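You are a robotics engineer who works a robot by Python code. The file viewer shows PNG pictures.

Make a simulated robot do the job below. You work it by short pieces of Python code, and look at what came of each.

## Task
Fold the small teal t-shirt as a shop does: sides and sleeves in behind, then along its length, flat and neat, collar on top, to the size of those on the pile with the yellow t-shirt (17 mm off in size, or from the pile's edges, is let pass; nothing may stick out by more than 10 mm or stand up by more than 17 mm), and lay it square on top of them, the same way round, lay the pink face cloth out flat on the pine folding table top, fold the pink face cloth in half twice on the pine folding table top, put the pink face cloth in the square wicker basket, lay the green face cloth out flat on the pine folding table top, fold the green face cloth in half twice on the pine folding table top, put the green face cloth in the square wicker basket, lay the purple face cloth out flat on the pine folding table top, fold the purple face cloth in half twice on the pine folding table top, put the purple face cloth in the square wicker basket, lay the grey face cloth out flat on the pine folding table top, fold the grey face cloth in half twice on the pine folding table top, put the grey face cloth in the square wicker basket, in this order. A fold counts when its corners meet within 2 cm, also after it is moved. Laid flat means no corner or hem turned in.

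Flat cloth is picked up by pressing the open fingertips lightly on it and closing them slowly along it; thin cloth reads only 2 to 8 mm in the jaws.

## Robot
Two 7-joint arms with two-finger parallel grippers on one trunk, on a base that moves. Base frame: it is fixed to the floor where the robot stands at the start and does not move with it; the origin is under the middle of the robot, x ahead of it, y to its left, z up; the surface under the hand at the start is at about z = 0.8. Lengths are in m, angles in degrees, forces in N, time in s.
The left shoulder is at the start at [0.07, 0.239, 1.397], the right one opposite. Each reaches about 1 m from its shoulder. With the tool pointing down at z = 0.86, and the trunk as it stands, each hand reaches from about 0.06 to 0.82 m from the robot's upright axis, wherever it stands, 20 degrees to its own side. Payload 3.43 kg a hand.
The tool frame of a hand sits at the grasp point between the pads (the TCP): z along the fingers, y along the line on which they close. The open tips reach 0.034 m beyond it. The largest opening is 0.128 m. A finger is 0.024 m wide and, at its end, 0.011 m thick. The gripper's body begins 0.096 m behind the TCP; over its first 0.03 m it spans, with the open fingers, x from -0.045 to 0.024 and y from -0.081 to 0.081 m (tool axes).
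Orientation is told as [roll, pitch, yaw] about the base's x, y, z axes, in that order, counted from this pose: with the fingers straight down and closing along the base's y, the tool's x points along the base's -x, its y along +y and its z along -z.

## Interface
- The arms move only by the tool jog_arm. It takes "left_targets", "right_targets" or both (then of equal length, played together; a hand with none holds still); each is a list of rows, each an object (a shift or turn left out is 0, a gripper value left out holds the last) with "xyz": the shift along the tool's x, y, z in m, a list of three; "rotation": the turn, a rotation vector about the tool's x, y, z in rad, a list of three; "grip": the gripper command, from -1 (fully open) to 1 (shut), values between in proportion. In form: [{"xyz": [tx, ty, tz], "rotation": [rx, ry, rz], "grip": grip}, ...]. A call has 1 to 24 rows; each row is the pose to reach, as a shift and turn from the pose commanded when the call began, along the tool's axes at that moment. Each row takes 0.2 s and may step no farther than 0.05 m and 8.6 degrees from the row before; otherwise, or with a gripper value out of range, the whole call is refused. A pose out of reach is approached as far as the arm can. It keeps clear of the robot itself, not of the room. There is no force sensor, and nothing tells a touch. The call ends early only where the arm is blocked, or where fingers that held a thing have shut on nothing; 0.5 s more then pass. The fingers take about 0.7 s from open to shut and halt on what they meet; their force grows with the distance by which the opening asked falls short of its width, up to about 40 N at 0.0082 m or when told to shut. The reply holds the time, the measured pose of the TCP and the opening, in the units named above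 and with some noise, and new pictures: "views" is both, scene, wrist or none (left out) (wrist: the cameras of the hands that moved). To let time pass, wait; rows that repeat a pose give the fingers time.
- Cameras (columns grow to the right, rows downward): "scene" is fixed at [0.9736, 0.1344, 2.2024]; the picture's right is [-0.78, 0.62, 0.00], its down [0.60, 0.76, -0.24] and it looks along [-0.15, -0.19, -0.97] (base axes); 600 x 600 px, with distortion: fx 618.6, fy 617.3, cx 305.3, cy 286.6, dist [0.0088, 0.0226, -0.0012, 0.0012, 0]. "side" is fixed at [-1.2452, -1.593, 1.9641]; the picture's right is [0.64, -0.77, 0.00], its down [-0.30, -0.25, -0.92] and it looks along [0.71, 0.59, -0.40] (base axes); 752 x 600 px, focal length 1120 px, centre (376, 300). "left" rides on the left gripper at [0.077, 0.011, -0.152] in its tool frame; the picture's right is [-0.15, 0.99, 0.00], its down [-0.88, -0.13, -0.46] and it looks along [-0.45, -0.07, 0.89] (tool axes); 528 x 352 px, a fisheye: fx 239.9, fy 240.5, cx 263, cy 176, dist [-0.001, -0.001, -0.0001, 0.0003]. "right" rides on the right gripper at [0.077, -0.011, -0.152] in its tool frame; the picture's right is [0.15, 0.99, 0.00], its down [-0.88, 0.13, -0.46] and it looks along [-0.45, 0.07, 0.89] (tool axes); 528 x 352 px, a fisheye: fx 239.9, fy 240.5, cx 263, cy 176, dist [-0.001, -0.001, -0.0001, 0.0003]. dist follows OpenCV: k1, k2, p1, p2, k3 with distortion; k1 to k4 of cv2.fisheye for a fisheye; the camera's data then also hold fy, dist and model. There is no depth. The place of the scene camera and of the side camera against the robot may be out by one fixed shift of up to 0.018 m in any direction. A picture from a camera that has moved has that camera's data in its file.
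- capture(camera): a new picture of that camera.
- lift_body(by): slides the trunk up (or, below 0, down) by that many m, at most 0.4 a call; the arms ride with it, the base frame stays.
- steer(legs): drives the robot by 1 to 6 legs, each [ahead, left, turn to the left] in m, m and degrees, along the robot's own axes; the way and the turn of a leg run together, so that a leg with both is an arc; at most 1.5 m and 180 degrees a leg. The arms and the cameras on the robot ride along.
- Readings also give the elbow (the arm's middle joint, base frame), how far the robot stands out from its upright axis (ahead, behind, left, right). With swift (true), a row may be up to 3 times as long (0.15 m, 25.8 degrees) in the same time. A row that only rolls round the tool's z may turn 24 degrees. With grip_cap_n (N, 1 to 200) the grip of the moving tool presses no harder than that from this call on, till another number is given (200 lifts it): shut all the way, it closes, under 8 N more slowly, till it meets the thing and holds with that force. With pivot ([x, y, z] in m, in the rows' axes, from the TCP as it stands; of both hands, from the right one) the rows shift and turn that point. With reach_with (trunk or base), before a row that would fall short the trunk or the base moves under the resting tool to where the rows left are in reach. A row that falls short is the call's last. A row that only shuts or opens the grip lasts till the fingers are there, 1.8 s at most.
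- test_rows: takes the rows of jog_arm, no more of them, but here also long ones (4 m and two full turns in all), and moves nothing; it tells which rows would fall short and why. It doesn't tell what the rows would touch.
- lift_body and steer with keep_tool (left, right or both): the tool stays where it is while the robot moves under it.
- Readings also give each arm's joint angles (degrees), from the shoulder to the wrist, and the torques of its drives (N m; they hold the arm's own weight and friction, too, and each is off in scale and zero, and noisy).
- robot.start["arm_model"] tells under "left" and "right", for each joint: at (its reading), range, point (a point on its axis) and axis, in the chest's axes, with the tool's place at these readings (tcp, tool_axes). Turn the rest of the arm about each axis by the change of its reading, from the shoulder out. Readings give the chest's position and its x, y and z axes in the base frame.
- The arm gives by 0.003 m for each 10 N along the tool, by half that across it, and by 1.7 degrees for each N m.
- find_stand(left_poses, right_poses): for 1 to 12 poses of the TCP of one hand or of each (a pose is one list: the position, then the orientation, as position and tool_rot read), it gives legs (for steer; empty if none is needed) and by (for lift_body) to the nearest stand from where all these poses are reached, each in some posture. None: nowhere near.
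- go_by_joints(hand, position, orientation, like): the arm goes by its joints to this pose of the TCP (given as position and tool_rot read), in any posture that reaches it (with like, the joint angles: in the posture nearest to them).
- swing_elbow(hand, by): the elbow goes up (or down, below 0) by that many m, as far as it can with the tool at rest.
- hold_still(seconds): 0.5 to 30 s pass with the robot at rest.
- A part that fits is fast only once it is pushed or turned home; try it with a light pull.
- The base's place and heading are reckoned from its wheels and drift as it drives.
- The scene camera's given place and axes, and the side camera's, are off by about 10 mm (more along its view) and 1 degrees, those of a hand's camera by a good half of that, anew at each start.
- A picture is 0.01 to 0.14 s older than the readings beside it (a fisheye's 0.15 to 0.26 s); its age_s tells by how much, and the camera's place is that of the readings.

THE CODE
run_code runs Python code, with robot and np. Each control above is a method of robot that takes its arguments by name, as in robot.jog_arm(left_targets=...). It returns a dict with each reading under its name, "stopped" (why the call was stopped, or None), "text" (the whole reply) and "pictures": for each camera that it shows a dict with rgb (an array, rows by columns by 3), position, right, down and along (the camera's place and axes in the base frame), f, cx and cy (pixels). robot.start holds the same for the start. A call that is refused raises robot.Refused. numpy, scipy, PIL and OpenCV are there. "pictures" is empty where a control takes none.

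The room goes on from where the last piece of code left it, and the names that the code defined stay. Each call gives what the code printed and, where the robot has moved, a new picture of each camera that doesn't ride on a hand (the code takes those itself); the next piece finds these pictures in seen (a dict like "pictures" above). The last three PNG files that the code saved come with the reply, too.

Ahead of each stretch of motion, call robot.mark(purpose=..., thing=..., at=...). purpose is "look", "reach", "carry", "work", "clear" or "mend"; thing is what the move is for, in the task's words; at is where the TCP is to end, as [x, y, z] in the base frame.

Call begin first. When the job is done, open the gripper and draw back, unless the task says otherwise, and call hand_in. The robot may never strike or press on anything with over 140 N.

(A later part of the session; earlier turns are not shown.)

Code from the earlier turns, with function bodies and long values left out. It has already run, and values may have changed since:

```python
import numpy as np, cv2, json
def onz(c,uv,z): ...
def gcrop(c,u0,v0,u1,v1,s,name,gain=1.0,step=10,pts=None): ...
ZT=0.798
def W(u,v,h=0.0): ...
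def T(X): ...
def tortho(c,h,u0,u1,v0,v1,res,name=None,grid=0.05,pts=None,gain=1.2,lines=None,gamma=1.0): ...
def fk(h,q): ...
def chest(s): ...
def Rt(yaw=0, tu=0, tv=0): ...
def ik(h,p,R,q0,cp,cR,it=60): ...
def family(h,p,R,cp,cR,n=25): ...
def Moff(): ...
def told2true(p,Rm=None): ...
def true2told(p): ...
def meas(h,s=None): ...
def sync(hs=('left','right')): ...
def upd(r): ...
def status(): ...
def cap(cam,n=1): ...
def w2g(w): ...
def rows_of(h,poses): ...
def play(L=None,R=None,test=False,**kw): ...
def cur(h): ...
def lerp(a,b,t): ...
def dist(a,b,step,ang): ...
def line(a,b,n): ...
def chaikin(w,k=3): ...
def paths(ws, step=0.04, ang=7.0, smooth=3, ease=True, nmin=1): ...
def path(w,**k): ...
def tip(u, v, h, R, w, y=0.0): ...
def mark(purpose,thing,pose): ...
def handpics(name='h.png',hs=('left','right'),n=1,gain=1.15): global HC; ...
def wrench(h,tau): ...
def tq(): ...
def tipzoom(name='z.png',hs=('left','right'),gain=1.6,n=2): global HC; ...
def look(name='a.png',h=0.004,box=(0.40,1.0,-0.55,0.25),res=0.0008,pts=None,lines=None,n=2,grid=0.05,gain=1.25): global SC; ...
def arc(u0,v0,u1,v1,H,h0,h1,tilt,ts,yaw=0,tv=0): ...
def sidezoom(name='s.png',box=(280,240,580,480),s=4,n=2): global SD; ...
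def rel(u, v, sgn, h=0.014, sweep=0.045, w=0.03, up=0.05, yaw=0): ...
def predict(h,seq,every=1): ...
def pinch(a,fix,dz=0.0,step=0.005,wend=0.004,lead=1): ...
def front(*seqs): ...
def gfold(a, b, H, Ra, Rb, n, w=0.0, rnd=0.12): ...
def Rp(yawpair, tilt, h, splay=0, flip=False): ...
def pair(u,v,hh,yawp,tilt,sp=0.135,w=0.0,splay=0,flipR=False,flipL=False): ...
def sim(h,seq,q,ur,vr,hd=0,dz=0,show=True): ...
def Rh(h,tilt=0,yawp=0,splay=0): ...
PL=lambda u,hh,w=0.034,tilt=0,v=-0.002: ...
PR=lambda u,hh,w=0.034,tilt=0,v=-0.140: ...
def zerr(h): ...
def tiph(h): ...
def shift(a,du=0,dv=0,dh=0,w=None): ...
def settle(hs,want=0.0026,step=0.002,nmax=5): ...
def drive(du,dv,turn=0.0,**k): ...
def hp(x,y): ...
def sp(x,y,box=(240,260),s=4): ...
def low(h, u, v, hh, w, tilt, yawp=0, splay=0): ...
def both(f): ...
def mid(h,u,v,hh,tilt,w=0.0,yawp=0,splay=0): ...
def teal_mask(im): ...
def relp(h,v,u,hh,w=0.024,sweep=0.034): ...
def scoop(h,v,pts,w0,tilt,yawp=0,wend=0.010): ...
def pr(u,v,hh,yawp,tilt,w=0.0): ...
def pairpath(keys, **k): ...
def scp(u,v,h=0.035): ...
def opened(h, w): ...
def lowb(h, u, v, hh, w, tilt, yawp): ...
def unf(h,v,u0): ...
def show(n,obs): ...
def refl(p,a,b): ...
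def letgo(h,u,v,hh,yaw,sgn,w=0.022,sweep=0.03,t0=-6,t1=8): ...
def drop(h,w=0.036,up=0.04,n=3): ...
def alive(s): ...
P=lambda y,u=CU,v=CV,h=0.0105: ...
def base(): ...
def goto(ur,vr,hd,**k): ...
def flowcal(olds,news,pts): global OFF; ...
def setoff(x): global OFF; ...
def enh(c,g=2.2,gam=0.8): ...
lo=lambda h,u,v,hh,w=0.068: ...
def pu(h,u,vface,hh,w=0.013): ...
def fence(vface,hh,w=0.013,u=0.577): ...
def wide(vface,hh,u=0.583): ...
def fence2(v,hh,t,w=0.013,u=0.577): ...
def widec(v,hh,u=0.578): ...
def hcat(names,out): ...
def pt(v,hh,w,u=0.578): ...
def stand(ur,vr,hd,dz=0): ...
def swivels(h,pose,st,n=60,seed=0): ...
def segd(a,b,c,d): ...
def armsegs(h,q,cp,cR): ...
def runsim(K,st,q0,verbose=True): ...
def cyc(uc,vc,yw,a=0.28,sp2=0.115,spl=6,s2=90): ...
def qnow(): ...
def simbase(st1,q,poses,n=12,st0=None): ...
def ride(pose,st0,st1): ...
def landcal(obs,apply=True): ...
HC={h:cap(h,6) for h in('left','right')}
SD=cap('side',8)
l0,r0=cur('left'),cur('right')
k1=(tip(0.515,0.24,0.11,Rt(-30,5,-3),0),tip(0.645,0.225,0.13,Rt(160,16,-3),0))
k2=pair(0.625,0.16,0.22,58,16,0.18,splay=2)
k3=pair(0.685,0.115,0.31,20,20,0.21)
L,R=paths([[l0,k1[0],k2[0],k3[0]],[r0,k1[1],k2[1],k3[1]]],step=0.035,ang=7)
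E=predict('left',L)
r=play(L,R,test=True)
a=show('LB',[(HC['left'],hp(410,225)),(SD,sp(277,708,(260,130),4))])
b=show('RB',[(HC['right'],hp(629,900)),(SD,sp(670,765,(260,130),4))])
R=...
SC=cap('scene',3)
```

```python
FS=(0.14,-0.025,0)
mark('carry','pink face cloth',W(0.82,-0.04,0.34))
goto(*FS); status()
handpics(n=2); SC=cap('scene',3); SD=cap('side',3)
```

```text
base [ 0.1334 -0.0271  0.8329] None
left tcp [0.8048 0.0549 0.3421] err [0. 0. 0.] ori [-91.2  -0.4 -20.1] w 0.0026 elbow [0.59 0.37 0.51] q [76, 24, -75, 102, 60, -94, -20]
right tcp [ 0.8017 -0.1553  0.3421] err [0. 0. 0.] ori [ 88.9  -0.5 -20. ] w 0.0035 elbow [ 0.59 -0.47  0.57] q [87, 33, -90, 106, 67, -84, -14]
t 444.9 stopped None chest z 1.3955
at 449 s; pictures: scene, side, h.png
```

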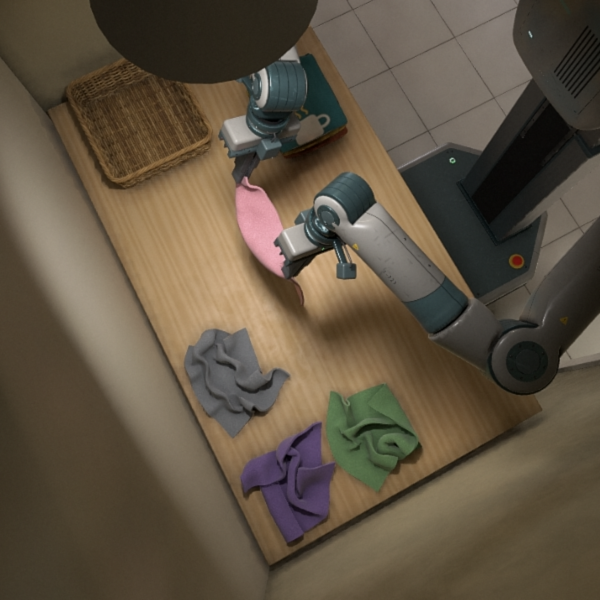

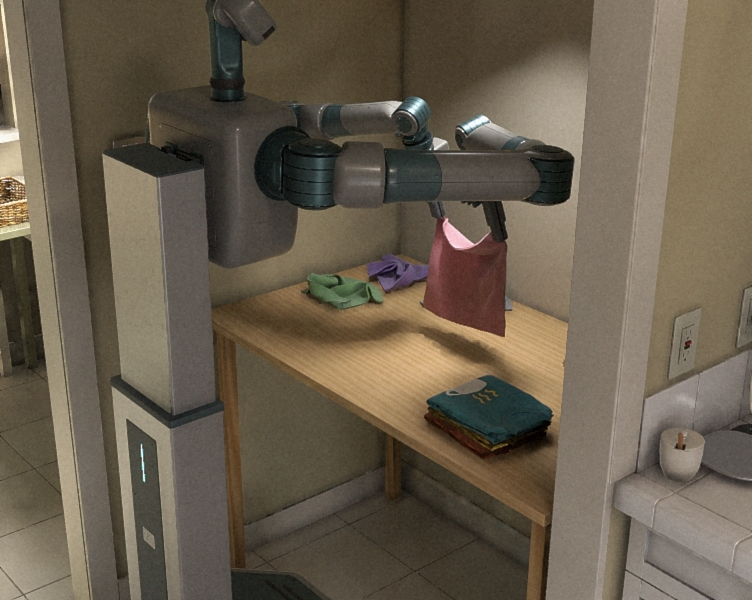

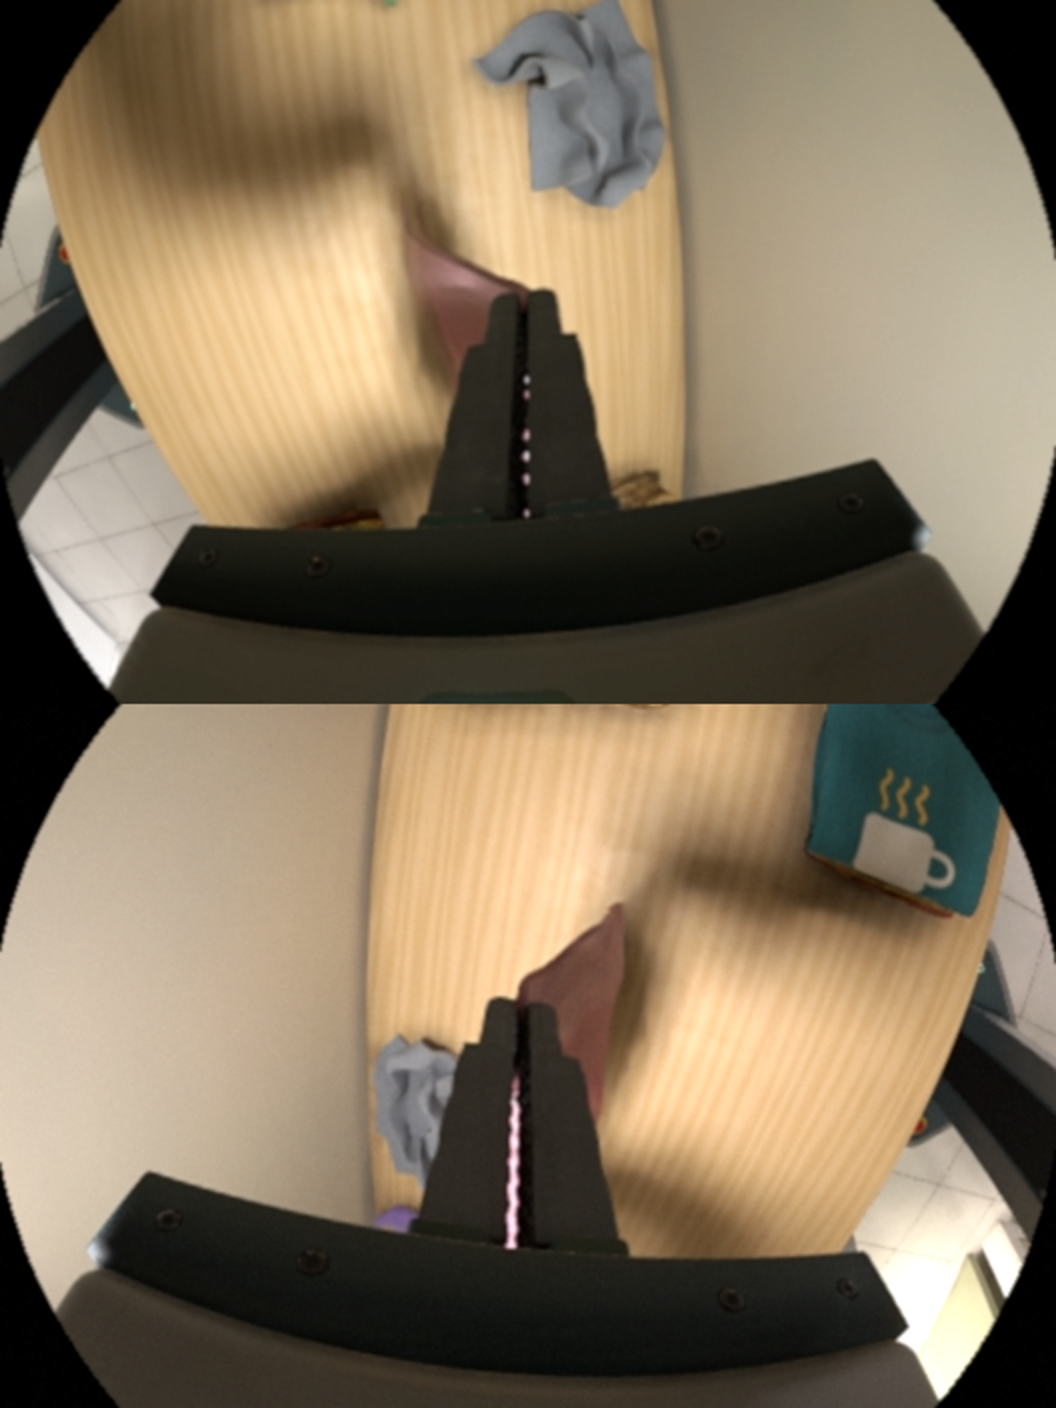

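```python
obs=[('left',hp(532,190),(0.936,0.047,0.005)),('right',hp(938,869),(0.5426,-0.3003,0.0636))]
for h,px,x in obs: print(T(onz(HC[h],px,ZT+x[2])[0]).round(4),x)
x=landcal(obs,False)
def kp(keys,start=True,**k):
    ps=[pair(*key) for key in keys]
    ws=[([cur(h)] if start else [])+[p[i] for p in ps] for i,h in enumerate(('left','right'))]
    return paths(ws,**k)
keys=[(0.875,-0.030,0.285,-8,24,0.222),(0.835,-0.022,0.222,-8,28,0.224),(0.72,-0.007,0.110,-8,30,0.224),(0.635,0.005,0.028,-8,30,0.224),(0.590,0.012,0.012,-8,30,0.224)]
L,R=kp(keys,step=0.03);print(len(L));E=predict('left',L);E2=predict('right',R);r=play(L,R,test=True)
```

```text
[0.933  0.0552 0.005 ] (0.936, 0.047, 0.005)
[ 0.5461 -0.296   0.0636] (0.5426, -0.3003, 0.0636)
OFF [-0.0063 -0.0076] 0.6 res mm [ 1.   0.6 -1.  -0.6]
17
left elbow v range 0.37 0.47 h min 0.33 end [0.42 0.47 0.33] q [39, 40, -92, 120, 8, -75, -7] res 0.0
right elbow v range -0.46 -0.4 h min 0.34 end [ 0.52 -0.4   0.34] q [52, 22, -112, 117, 14, -93, 28] res 0.0
test 17 rows: every row is in reach
at 449 s; pictures: scene, side
```

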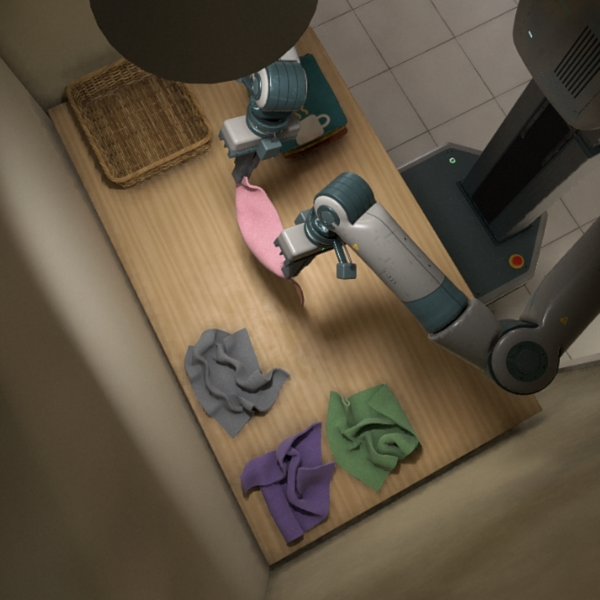

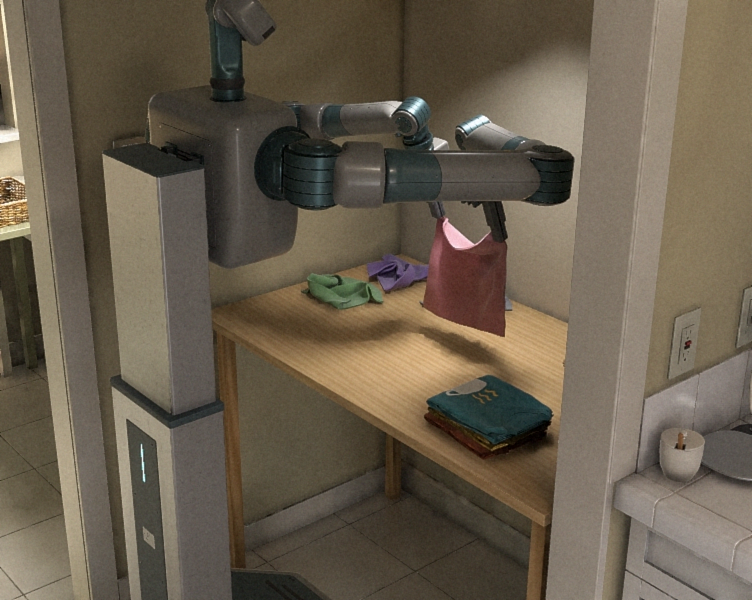

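```python
setoff(x);print(np.round(base(),3))
keys=[(0.875,-0.060,0.285,-5,24,0.222),(0.835,-0.056,0.222,-5,28,0.224),(0.72,-0.046,0.110,-5,30,0.224),(0.635,-0.039,0.028,-5,30,0.224),(0.590,-0.035,0.012,-5,30,0.224)]
L,R=kp(keys,step=0.03);print(len(L));E=predict('left',L);E2=predict('right',R);r=play(L,R,test=True)
if 'every row is in reach' in r['text'] and E[:,1].max()<0.46:
    mark('work','pink face cloth',L[-1]);play(L,R);status();handpics(n=2);sidezoom(box=(290,250,510,420),s=4.0.__int__())
```

```text
[ 0.134 -0.025  0.053]
17
left elbow v range 0.36 0.42 h min 0.31 end [0.45 0.42 0.31] q [41, 33, -96, 119, 7, -82, 0] res 0.0
right elbow v range -0.47 -0.45 h min 0.34 end [ 0.5  -0.45  0.34] q [51, 30, -111, 120, 10, -88, 21] res 0.0
test 17 rows: every row is in reach
left tcp [0.5835 0.0774 0.0416] err [ 0.7 -0.7  0.2] ori [-94.3  -2.5 -29.8] w 0.0026 elbow [0.45 0.42 0.31] q [40, 33, -95, 119, 7, -83, 0]
right tcp [ 0.564  -0.1445  0.0415] err [0.7 0.6 0.1] ori [ 85.6  -2.6 -29.7] w 0.0041 elbow [ 0.49 -0.45  0.34] q [50, 30, -110, 121, 10, -88, 21]
t 453.5 stopped None chest z 1.3956
at 454 s; pictures: scene, side, h.png, s.png
```

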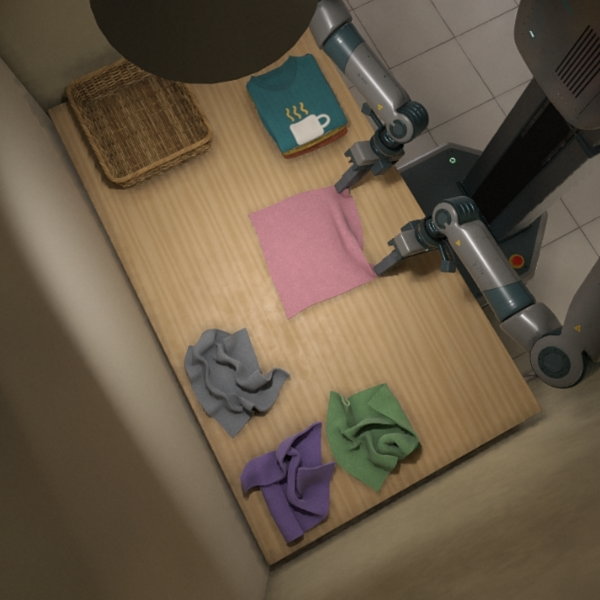

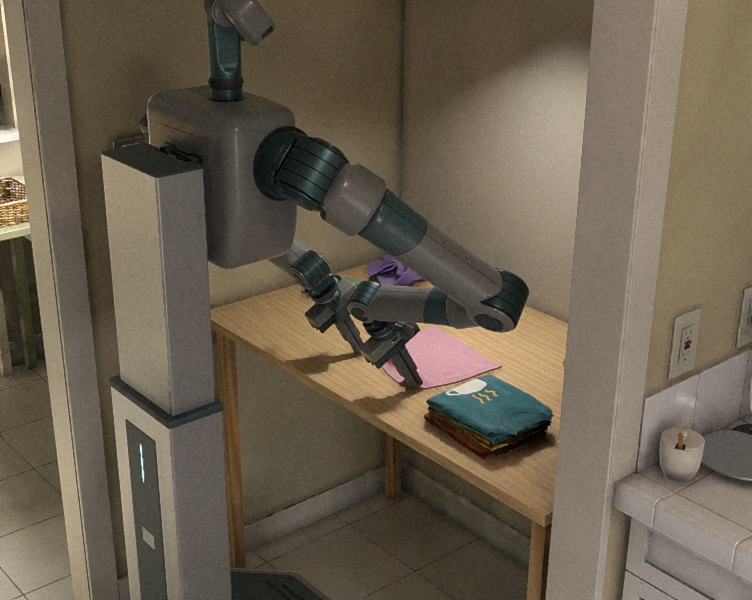

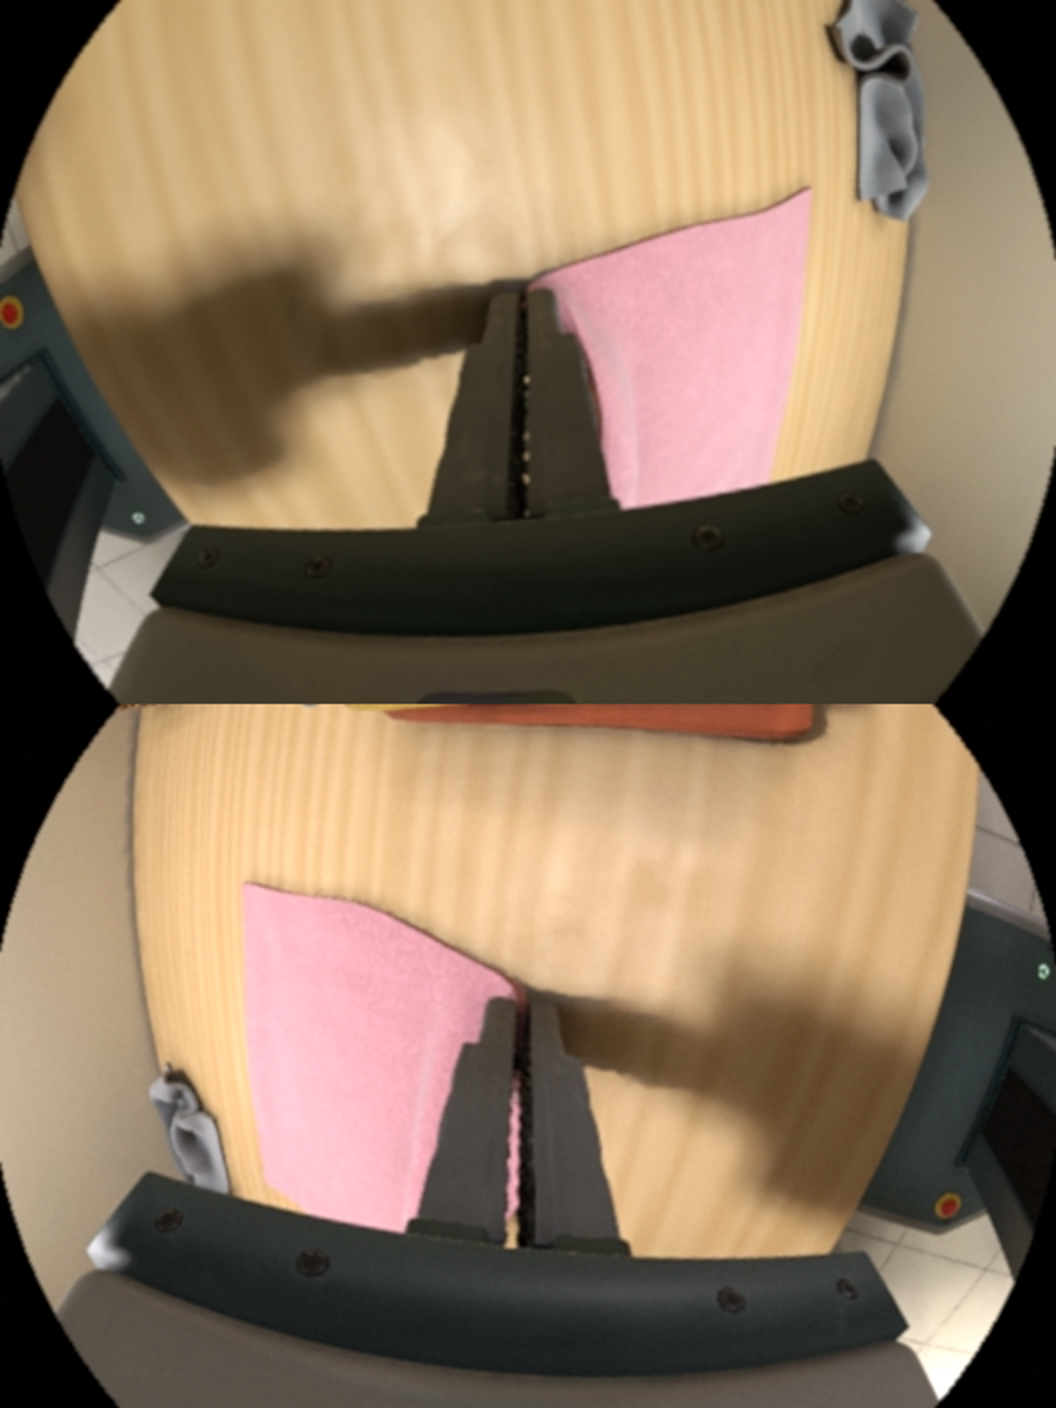

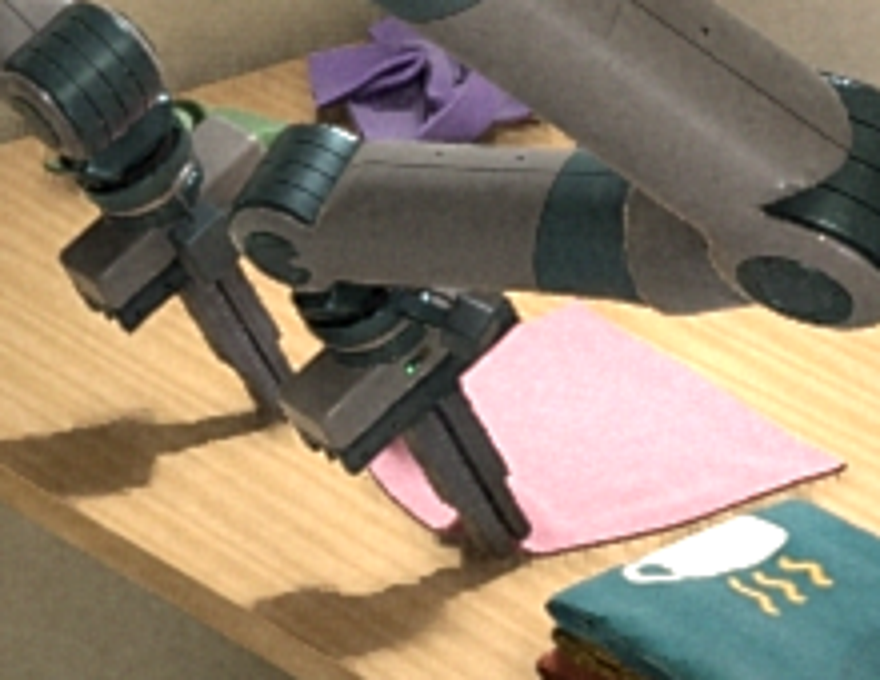

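```python
look('a.png',h=0.004,box=(0.50,0.90,-0.23,0.17),res=0.00042,n=4,grid=0.05,gain=1.3)
```

```text
at 454 s; pictures: a.png
```

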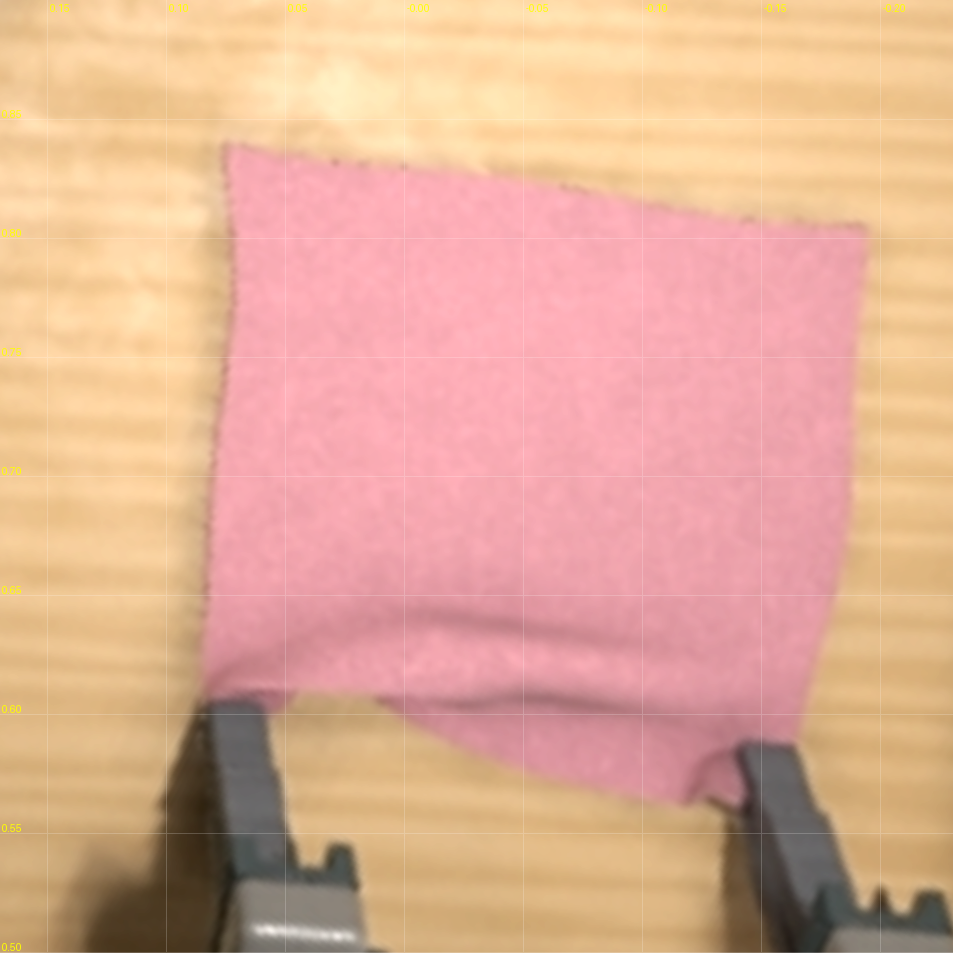

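```python
tortho(SC,0.01,0.54,0.68,-0.18,0.11,0.00025,'a.png',grid=0.02,gain=1.25,gamma=1.5)
SD=cap('side',6);gcrop(SD,340,325,440,400,10,'s.png',1.2,10)
HC={h:cap(h,4) for h in('left','right')};gcrop(HC['left'],230,120,350,265,7,'b.png',1.0,0)
```

```text
at 454 s; pictures: a.png, s.png, b.png
```

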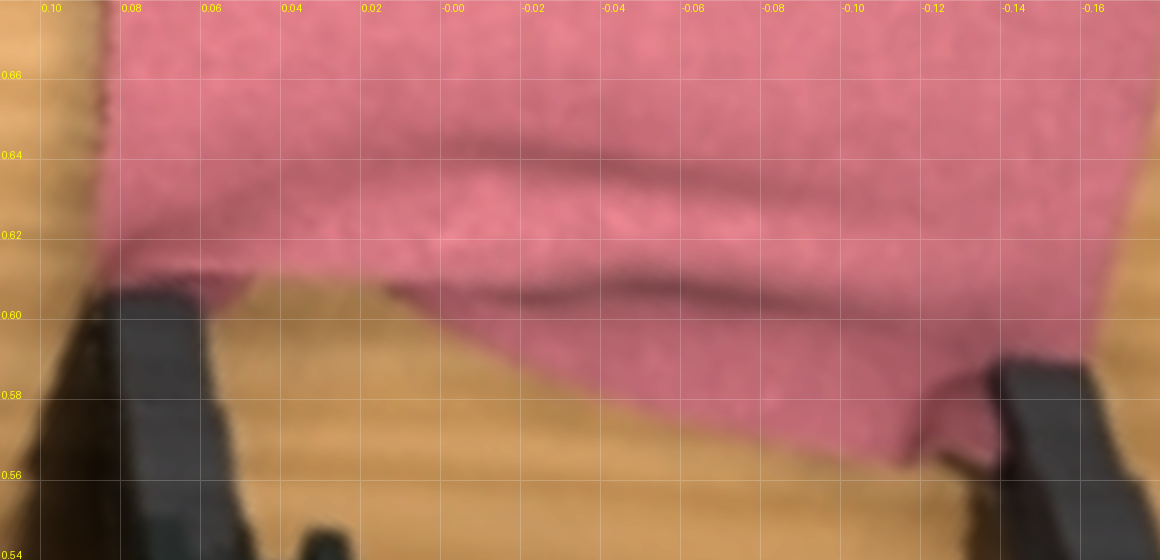

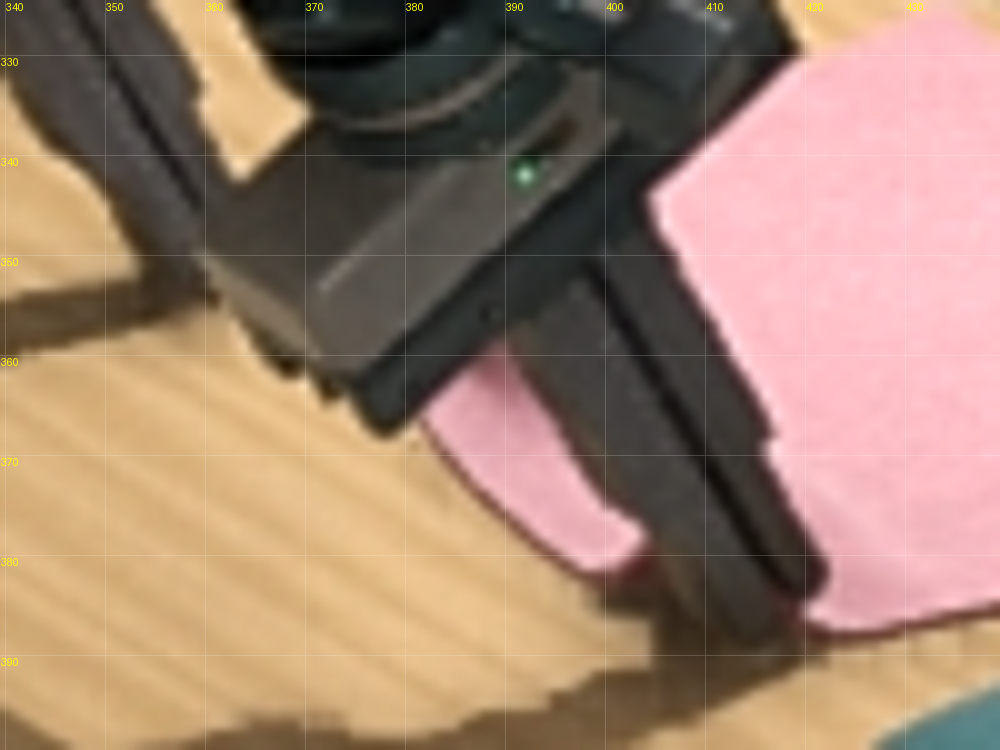

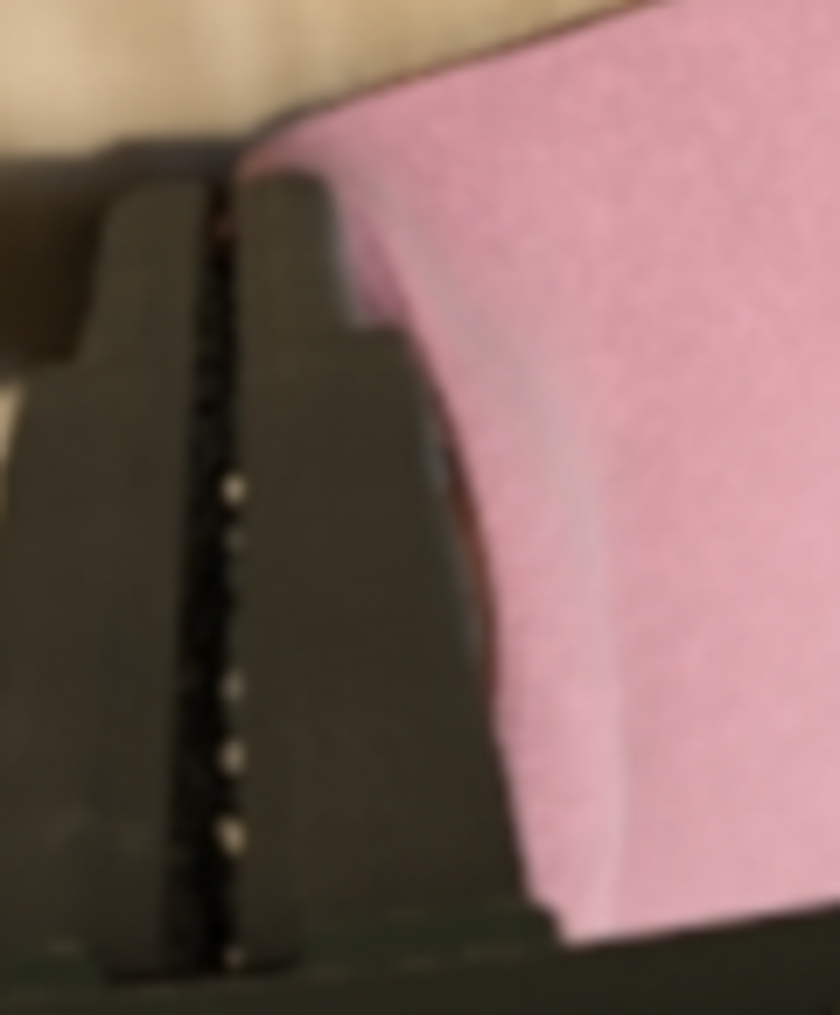

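```python
L,R=kp([(0.588,-0.037,0.045,-6,34,0.240),(0.582,-0.037,0.060,-6,38,0.250)],step=0.02)
E=predict('left',L);mark('work','pink face cloth',L[-1]);play(L,R);status()
SC=cap('scene',4);tortho(SC,0.04,0.52,0.70,-0.20,0.13,0.0003,'a.png',grid=0.02,gain=1.25,gamma=1.5)
SD=cap('side',4);gcrop(SD,330,310,440,400,9,'s.png',1.2,10);handpics()
```

```text
left elbow v range 0.42 0.44 h min 0.31 end [0.44 0.44 0.32] q [40, 36, -97, 127, -2, -87, 1] res 0.0
left tcp [0.5751 0.0889 0.0875] err [ 0.9 -0.6  0.7] ori [-94.8  -4.1 -37.5] w 0.0026 elbow [0.44 0.44 0.31] q [40, 36, -96, 127, -2, -87, 1]
right tcp [ 0.5484 -0.158   0.0864] err [ 0.3  1.1 -0.4] ori [ 85.   -3.6 -37.6] w 0.0035 elbow [ 0.49 -0.46  0.34] q [50, 32, -113, 129, 1, -99, 24]
t 454.9 stopped None chest z 1.3955
at 455 s; pictures: scene, side, a.png, s.png, h.png
```

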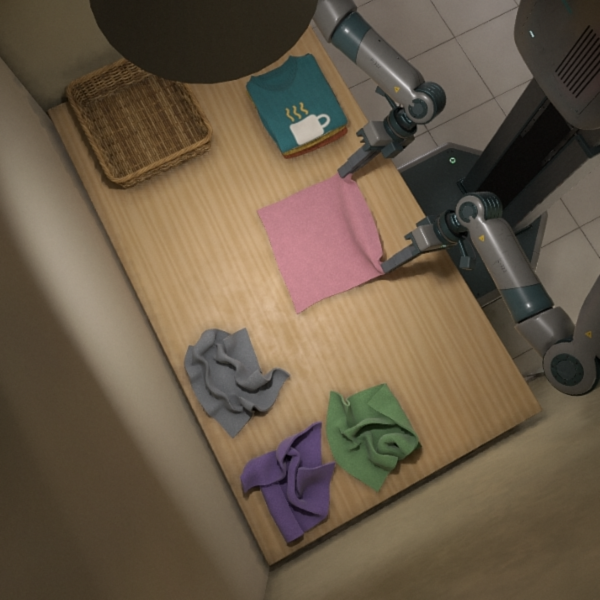

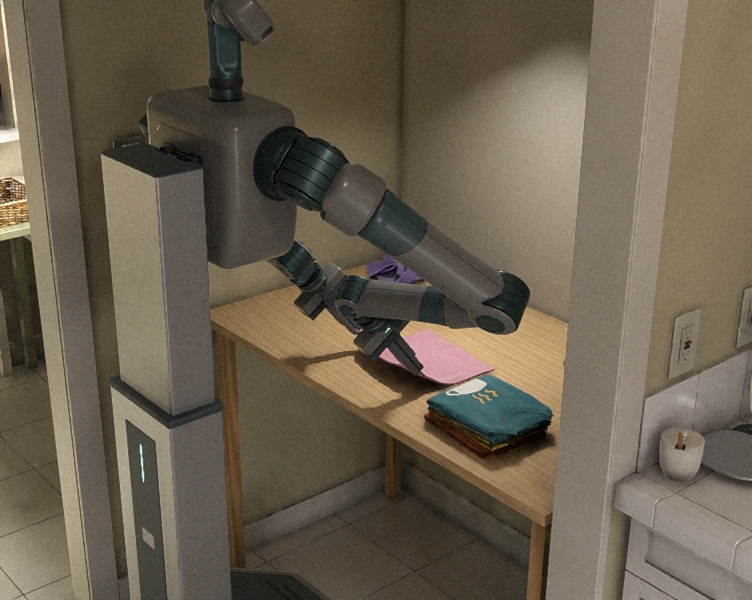

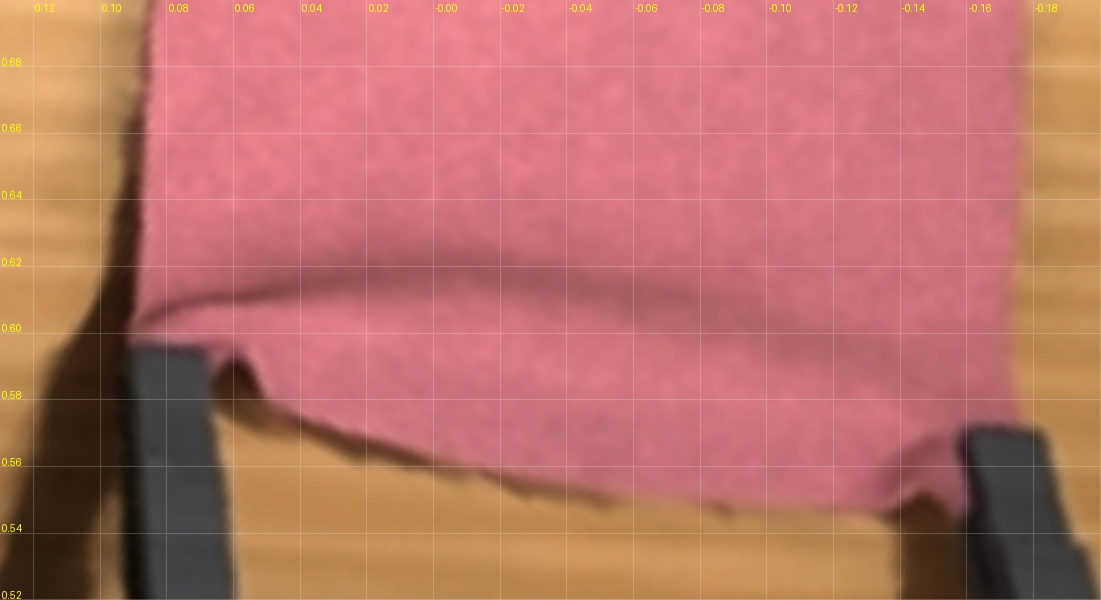

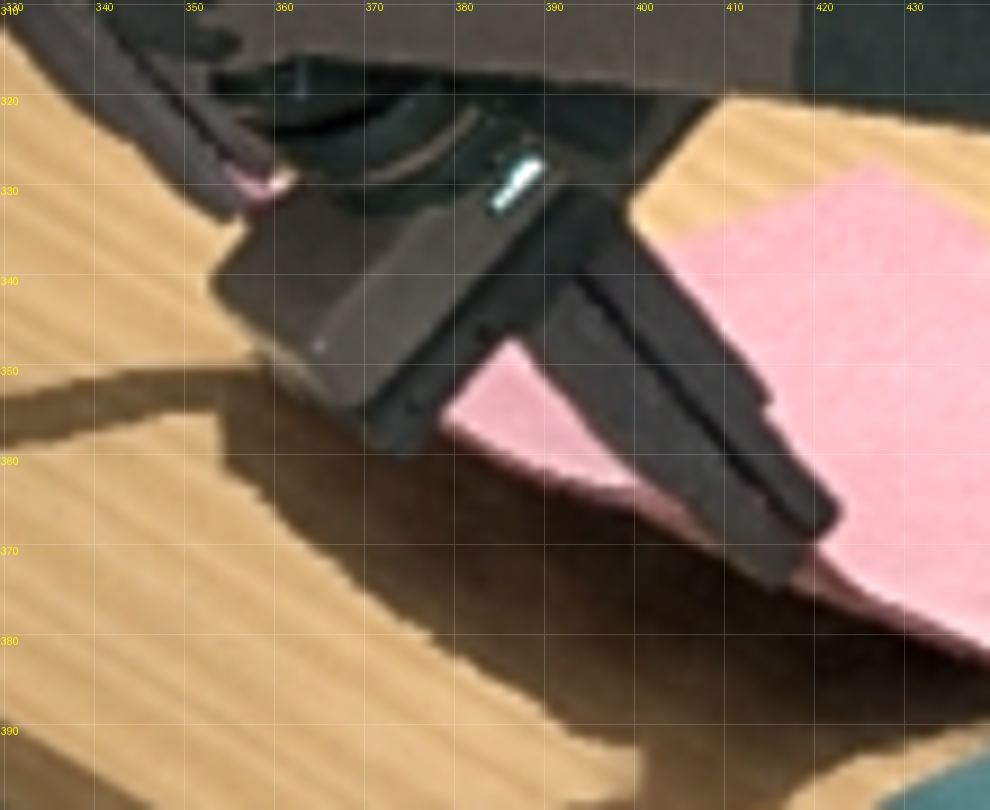

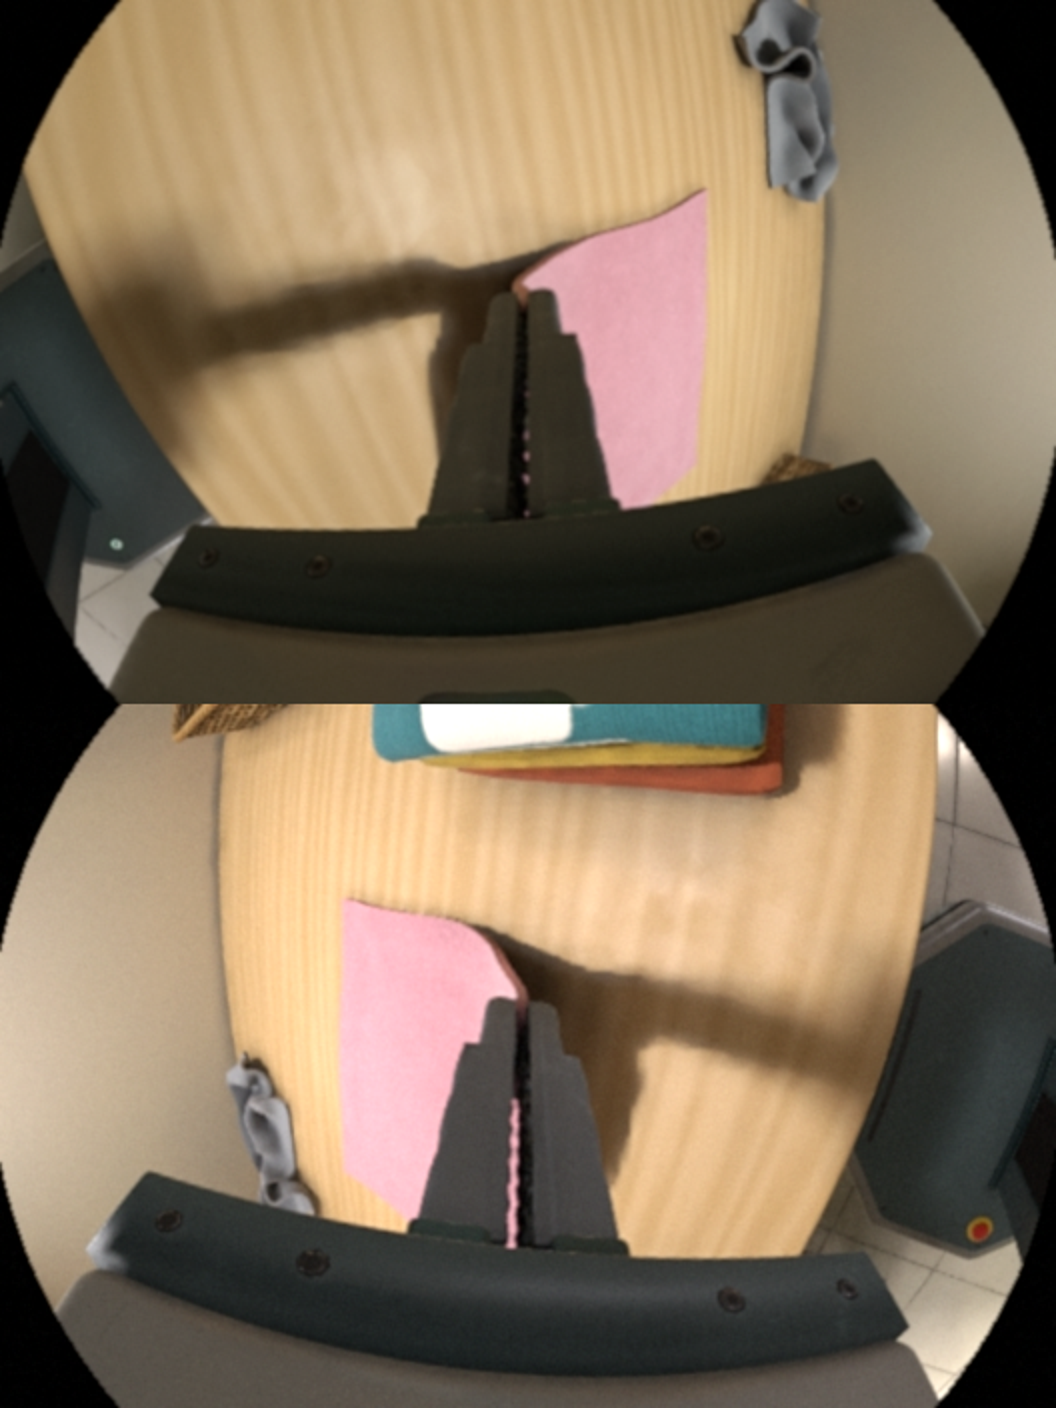

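```python
def pairlow(u,v,hh,yw,tilt,sp,w):
    d=np.array([-np.sin(np.radians(yw)),np.cos(np.radians(yw))])*sp/2
    return low('left',u+d[0],v+d[1],hh,w,tilt,yw),low('right',u-d[0],v-d[1],hh,w,tilt,yw)
def wp(pairs,start=None,**k):
    st=start or (cur('left'),cur('right'))
    return paths([[st[i]]+[p[i] for p in pairs] for i in (0,1)],**k)
def cat(*segs): return [sum((s[i] for s in segs),[]) for i in (0,1)]
def last(seg): return (seg[0][-1],seg[1][-1])
s1=wp([pair(0.566,-0.035,0.018,-6,32,0.250)],step=0.02)
o=[pairlow(0.566-0.001*i,-0.035,0.018-0.0005*i,-6,32,0.250,w) for i,w in enumerate((0.016,0.028,0.030),1)]
s2=[[p[0] for p in o],[p[1] for p in o]]
s3=wp([pairlow(0.535,-0.032,0.018,-6,24,0.285,0.034),pairlow(0.535,-0.032,0.075,-6,12,0.285,0.036),pair(0.70,-0.048,0.115,-6,5,0.26,w=0.036)],start=last(s2),step=0.035)
L,R=cat(s1,s2,s3);print(len(L));E=predict('left',L);predict('right',R);r=play(L,R,test=True)
if 'every row is in reach' in r['text'] and E[:,1].max()<0.468:
    mark('work','pink face cloth',s1[0][-1]);play(*s1)
    mark('clear','pink face cloth',L[-1]);play(*cat(s2,s3));status();handpics(n=2);look('a.png',h=0.004,box=(0.48,0.88,-0.23,0.17),res=0.00042,n=4,grid=0.05,gain=1.3)
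```

```text
16
left elbow v range 0.39 0.45 h min 0.31 end [0.55 0.39 0.41] q [61, 29, -83, 100, 59, -85, -25] res 0.0002
right elbow v range -0.5 -0.46 h min 0.34 end [ 0.55 -0.48  0.47] q [70, 35, -97, 107, 63, -77, -7] res 0.0002
test 16 rows: every row is in reach
left tcp [0.7117 0.0808 0.1493] err [ 1.  -0.8  0.4] ori [-96.   -0.5  -5. ] w 0.0357 elbow [0.55 0.39 0.41] q [61, 29, -83, 102, 59, -86, -24]
right tcp [ 0.684  -0.1766  0.1486] err [ 0.5  0.4 -0.3] ori [84.1 -0.4 -4.9] w 0.0354 elbow [ 0.55 -0.48  0.46] q [69, 35, -96, 108, 63, -78, -7]
t 459.4 stopped None chest z 1.3954
at 459 s; pictures: scene, side, h.png, a.png
```

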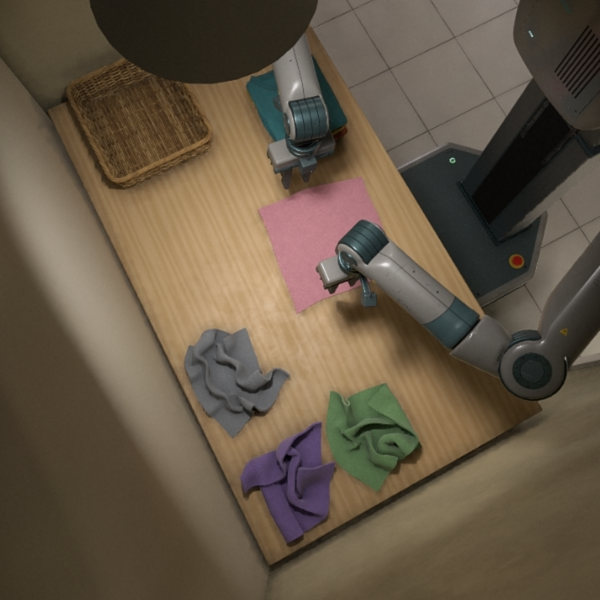

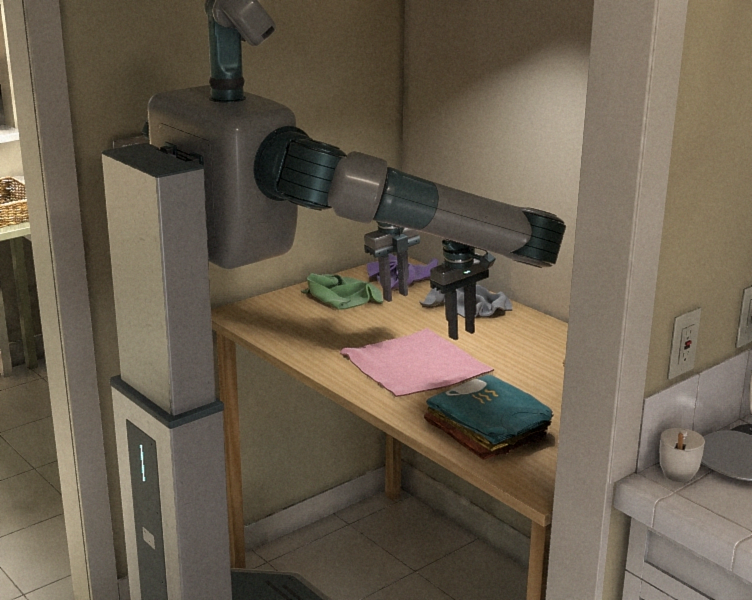

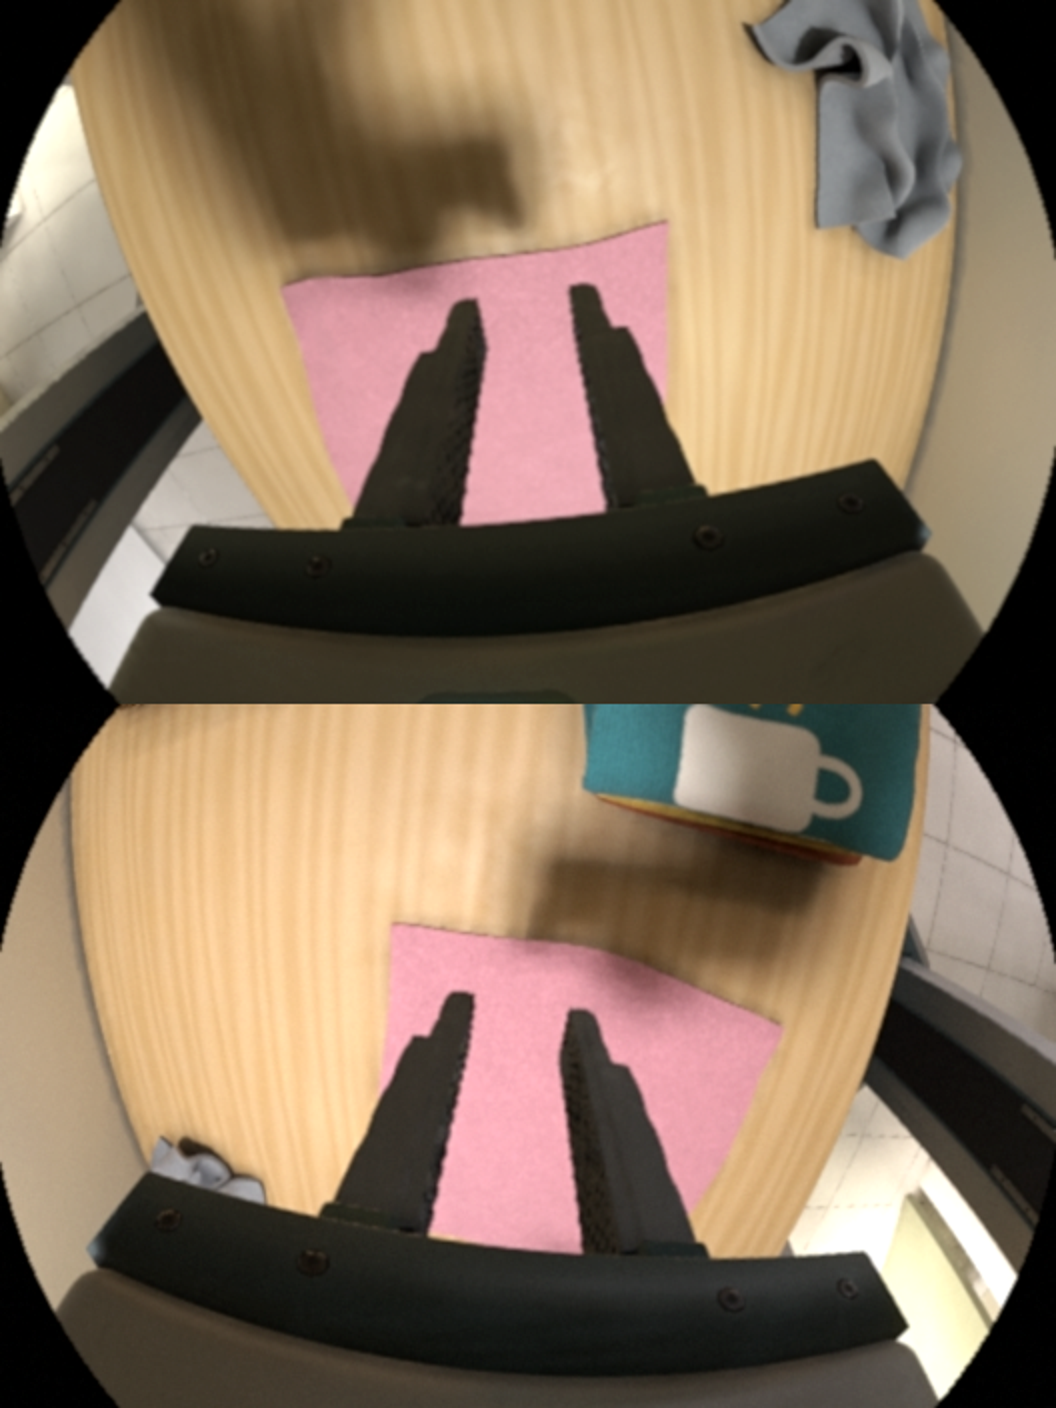

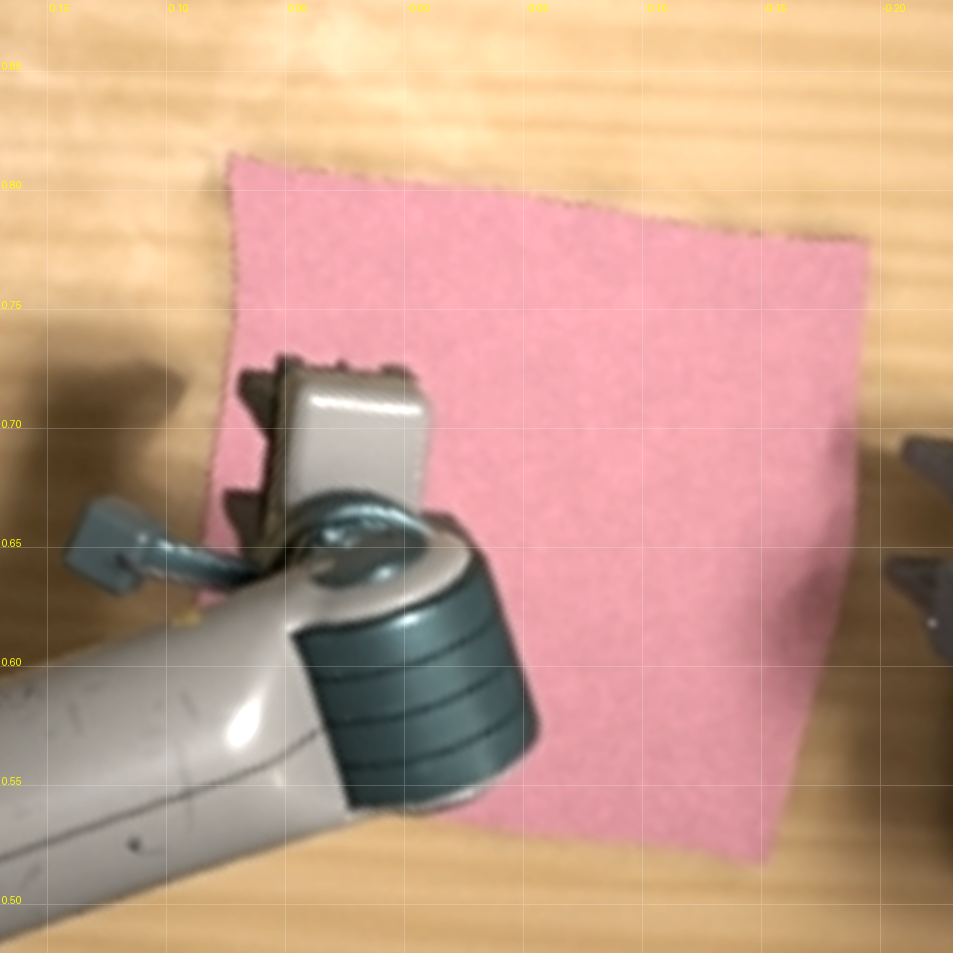

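```python
sidezoom(box=(330,315,510,405),s=6,n=5)
def hz(h,x,y,hh=0.004): return T(onz(HC[h],hp(x,y),ZT+hh)[0])
print('FL',hz('left',668,220),'NL',hz('left',282,287),'FR',hz('right',393,923),'NR',hz('right',782,1025))
show('NL',[(HC['left'],hp(282,287)),(SD,(341.3,349.5))])
```

```text
FL [0.81695709 0.07328957 0.004     ] NL [0.5599678  0.10244378 0.004     ] FR [ 0.77631555 -0.19532075  0.004     ] NR [ 0.51590219 -0.15004676  0.004     ]
NL [0.5634 0.1033 0.0097] [0.0004 0.0004]
at 459 s; pictures: s.png
```

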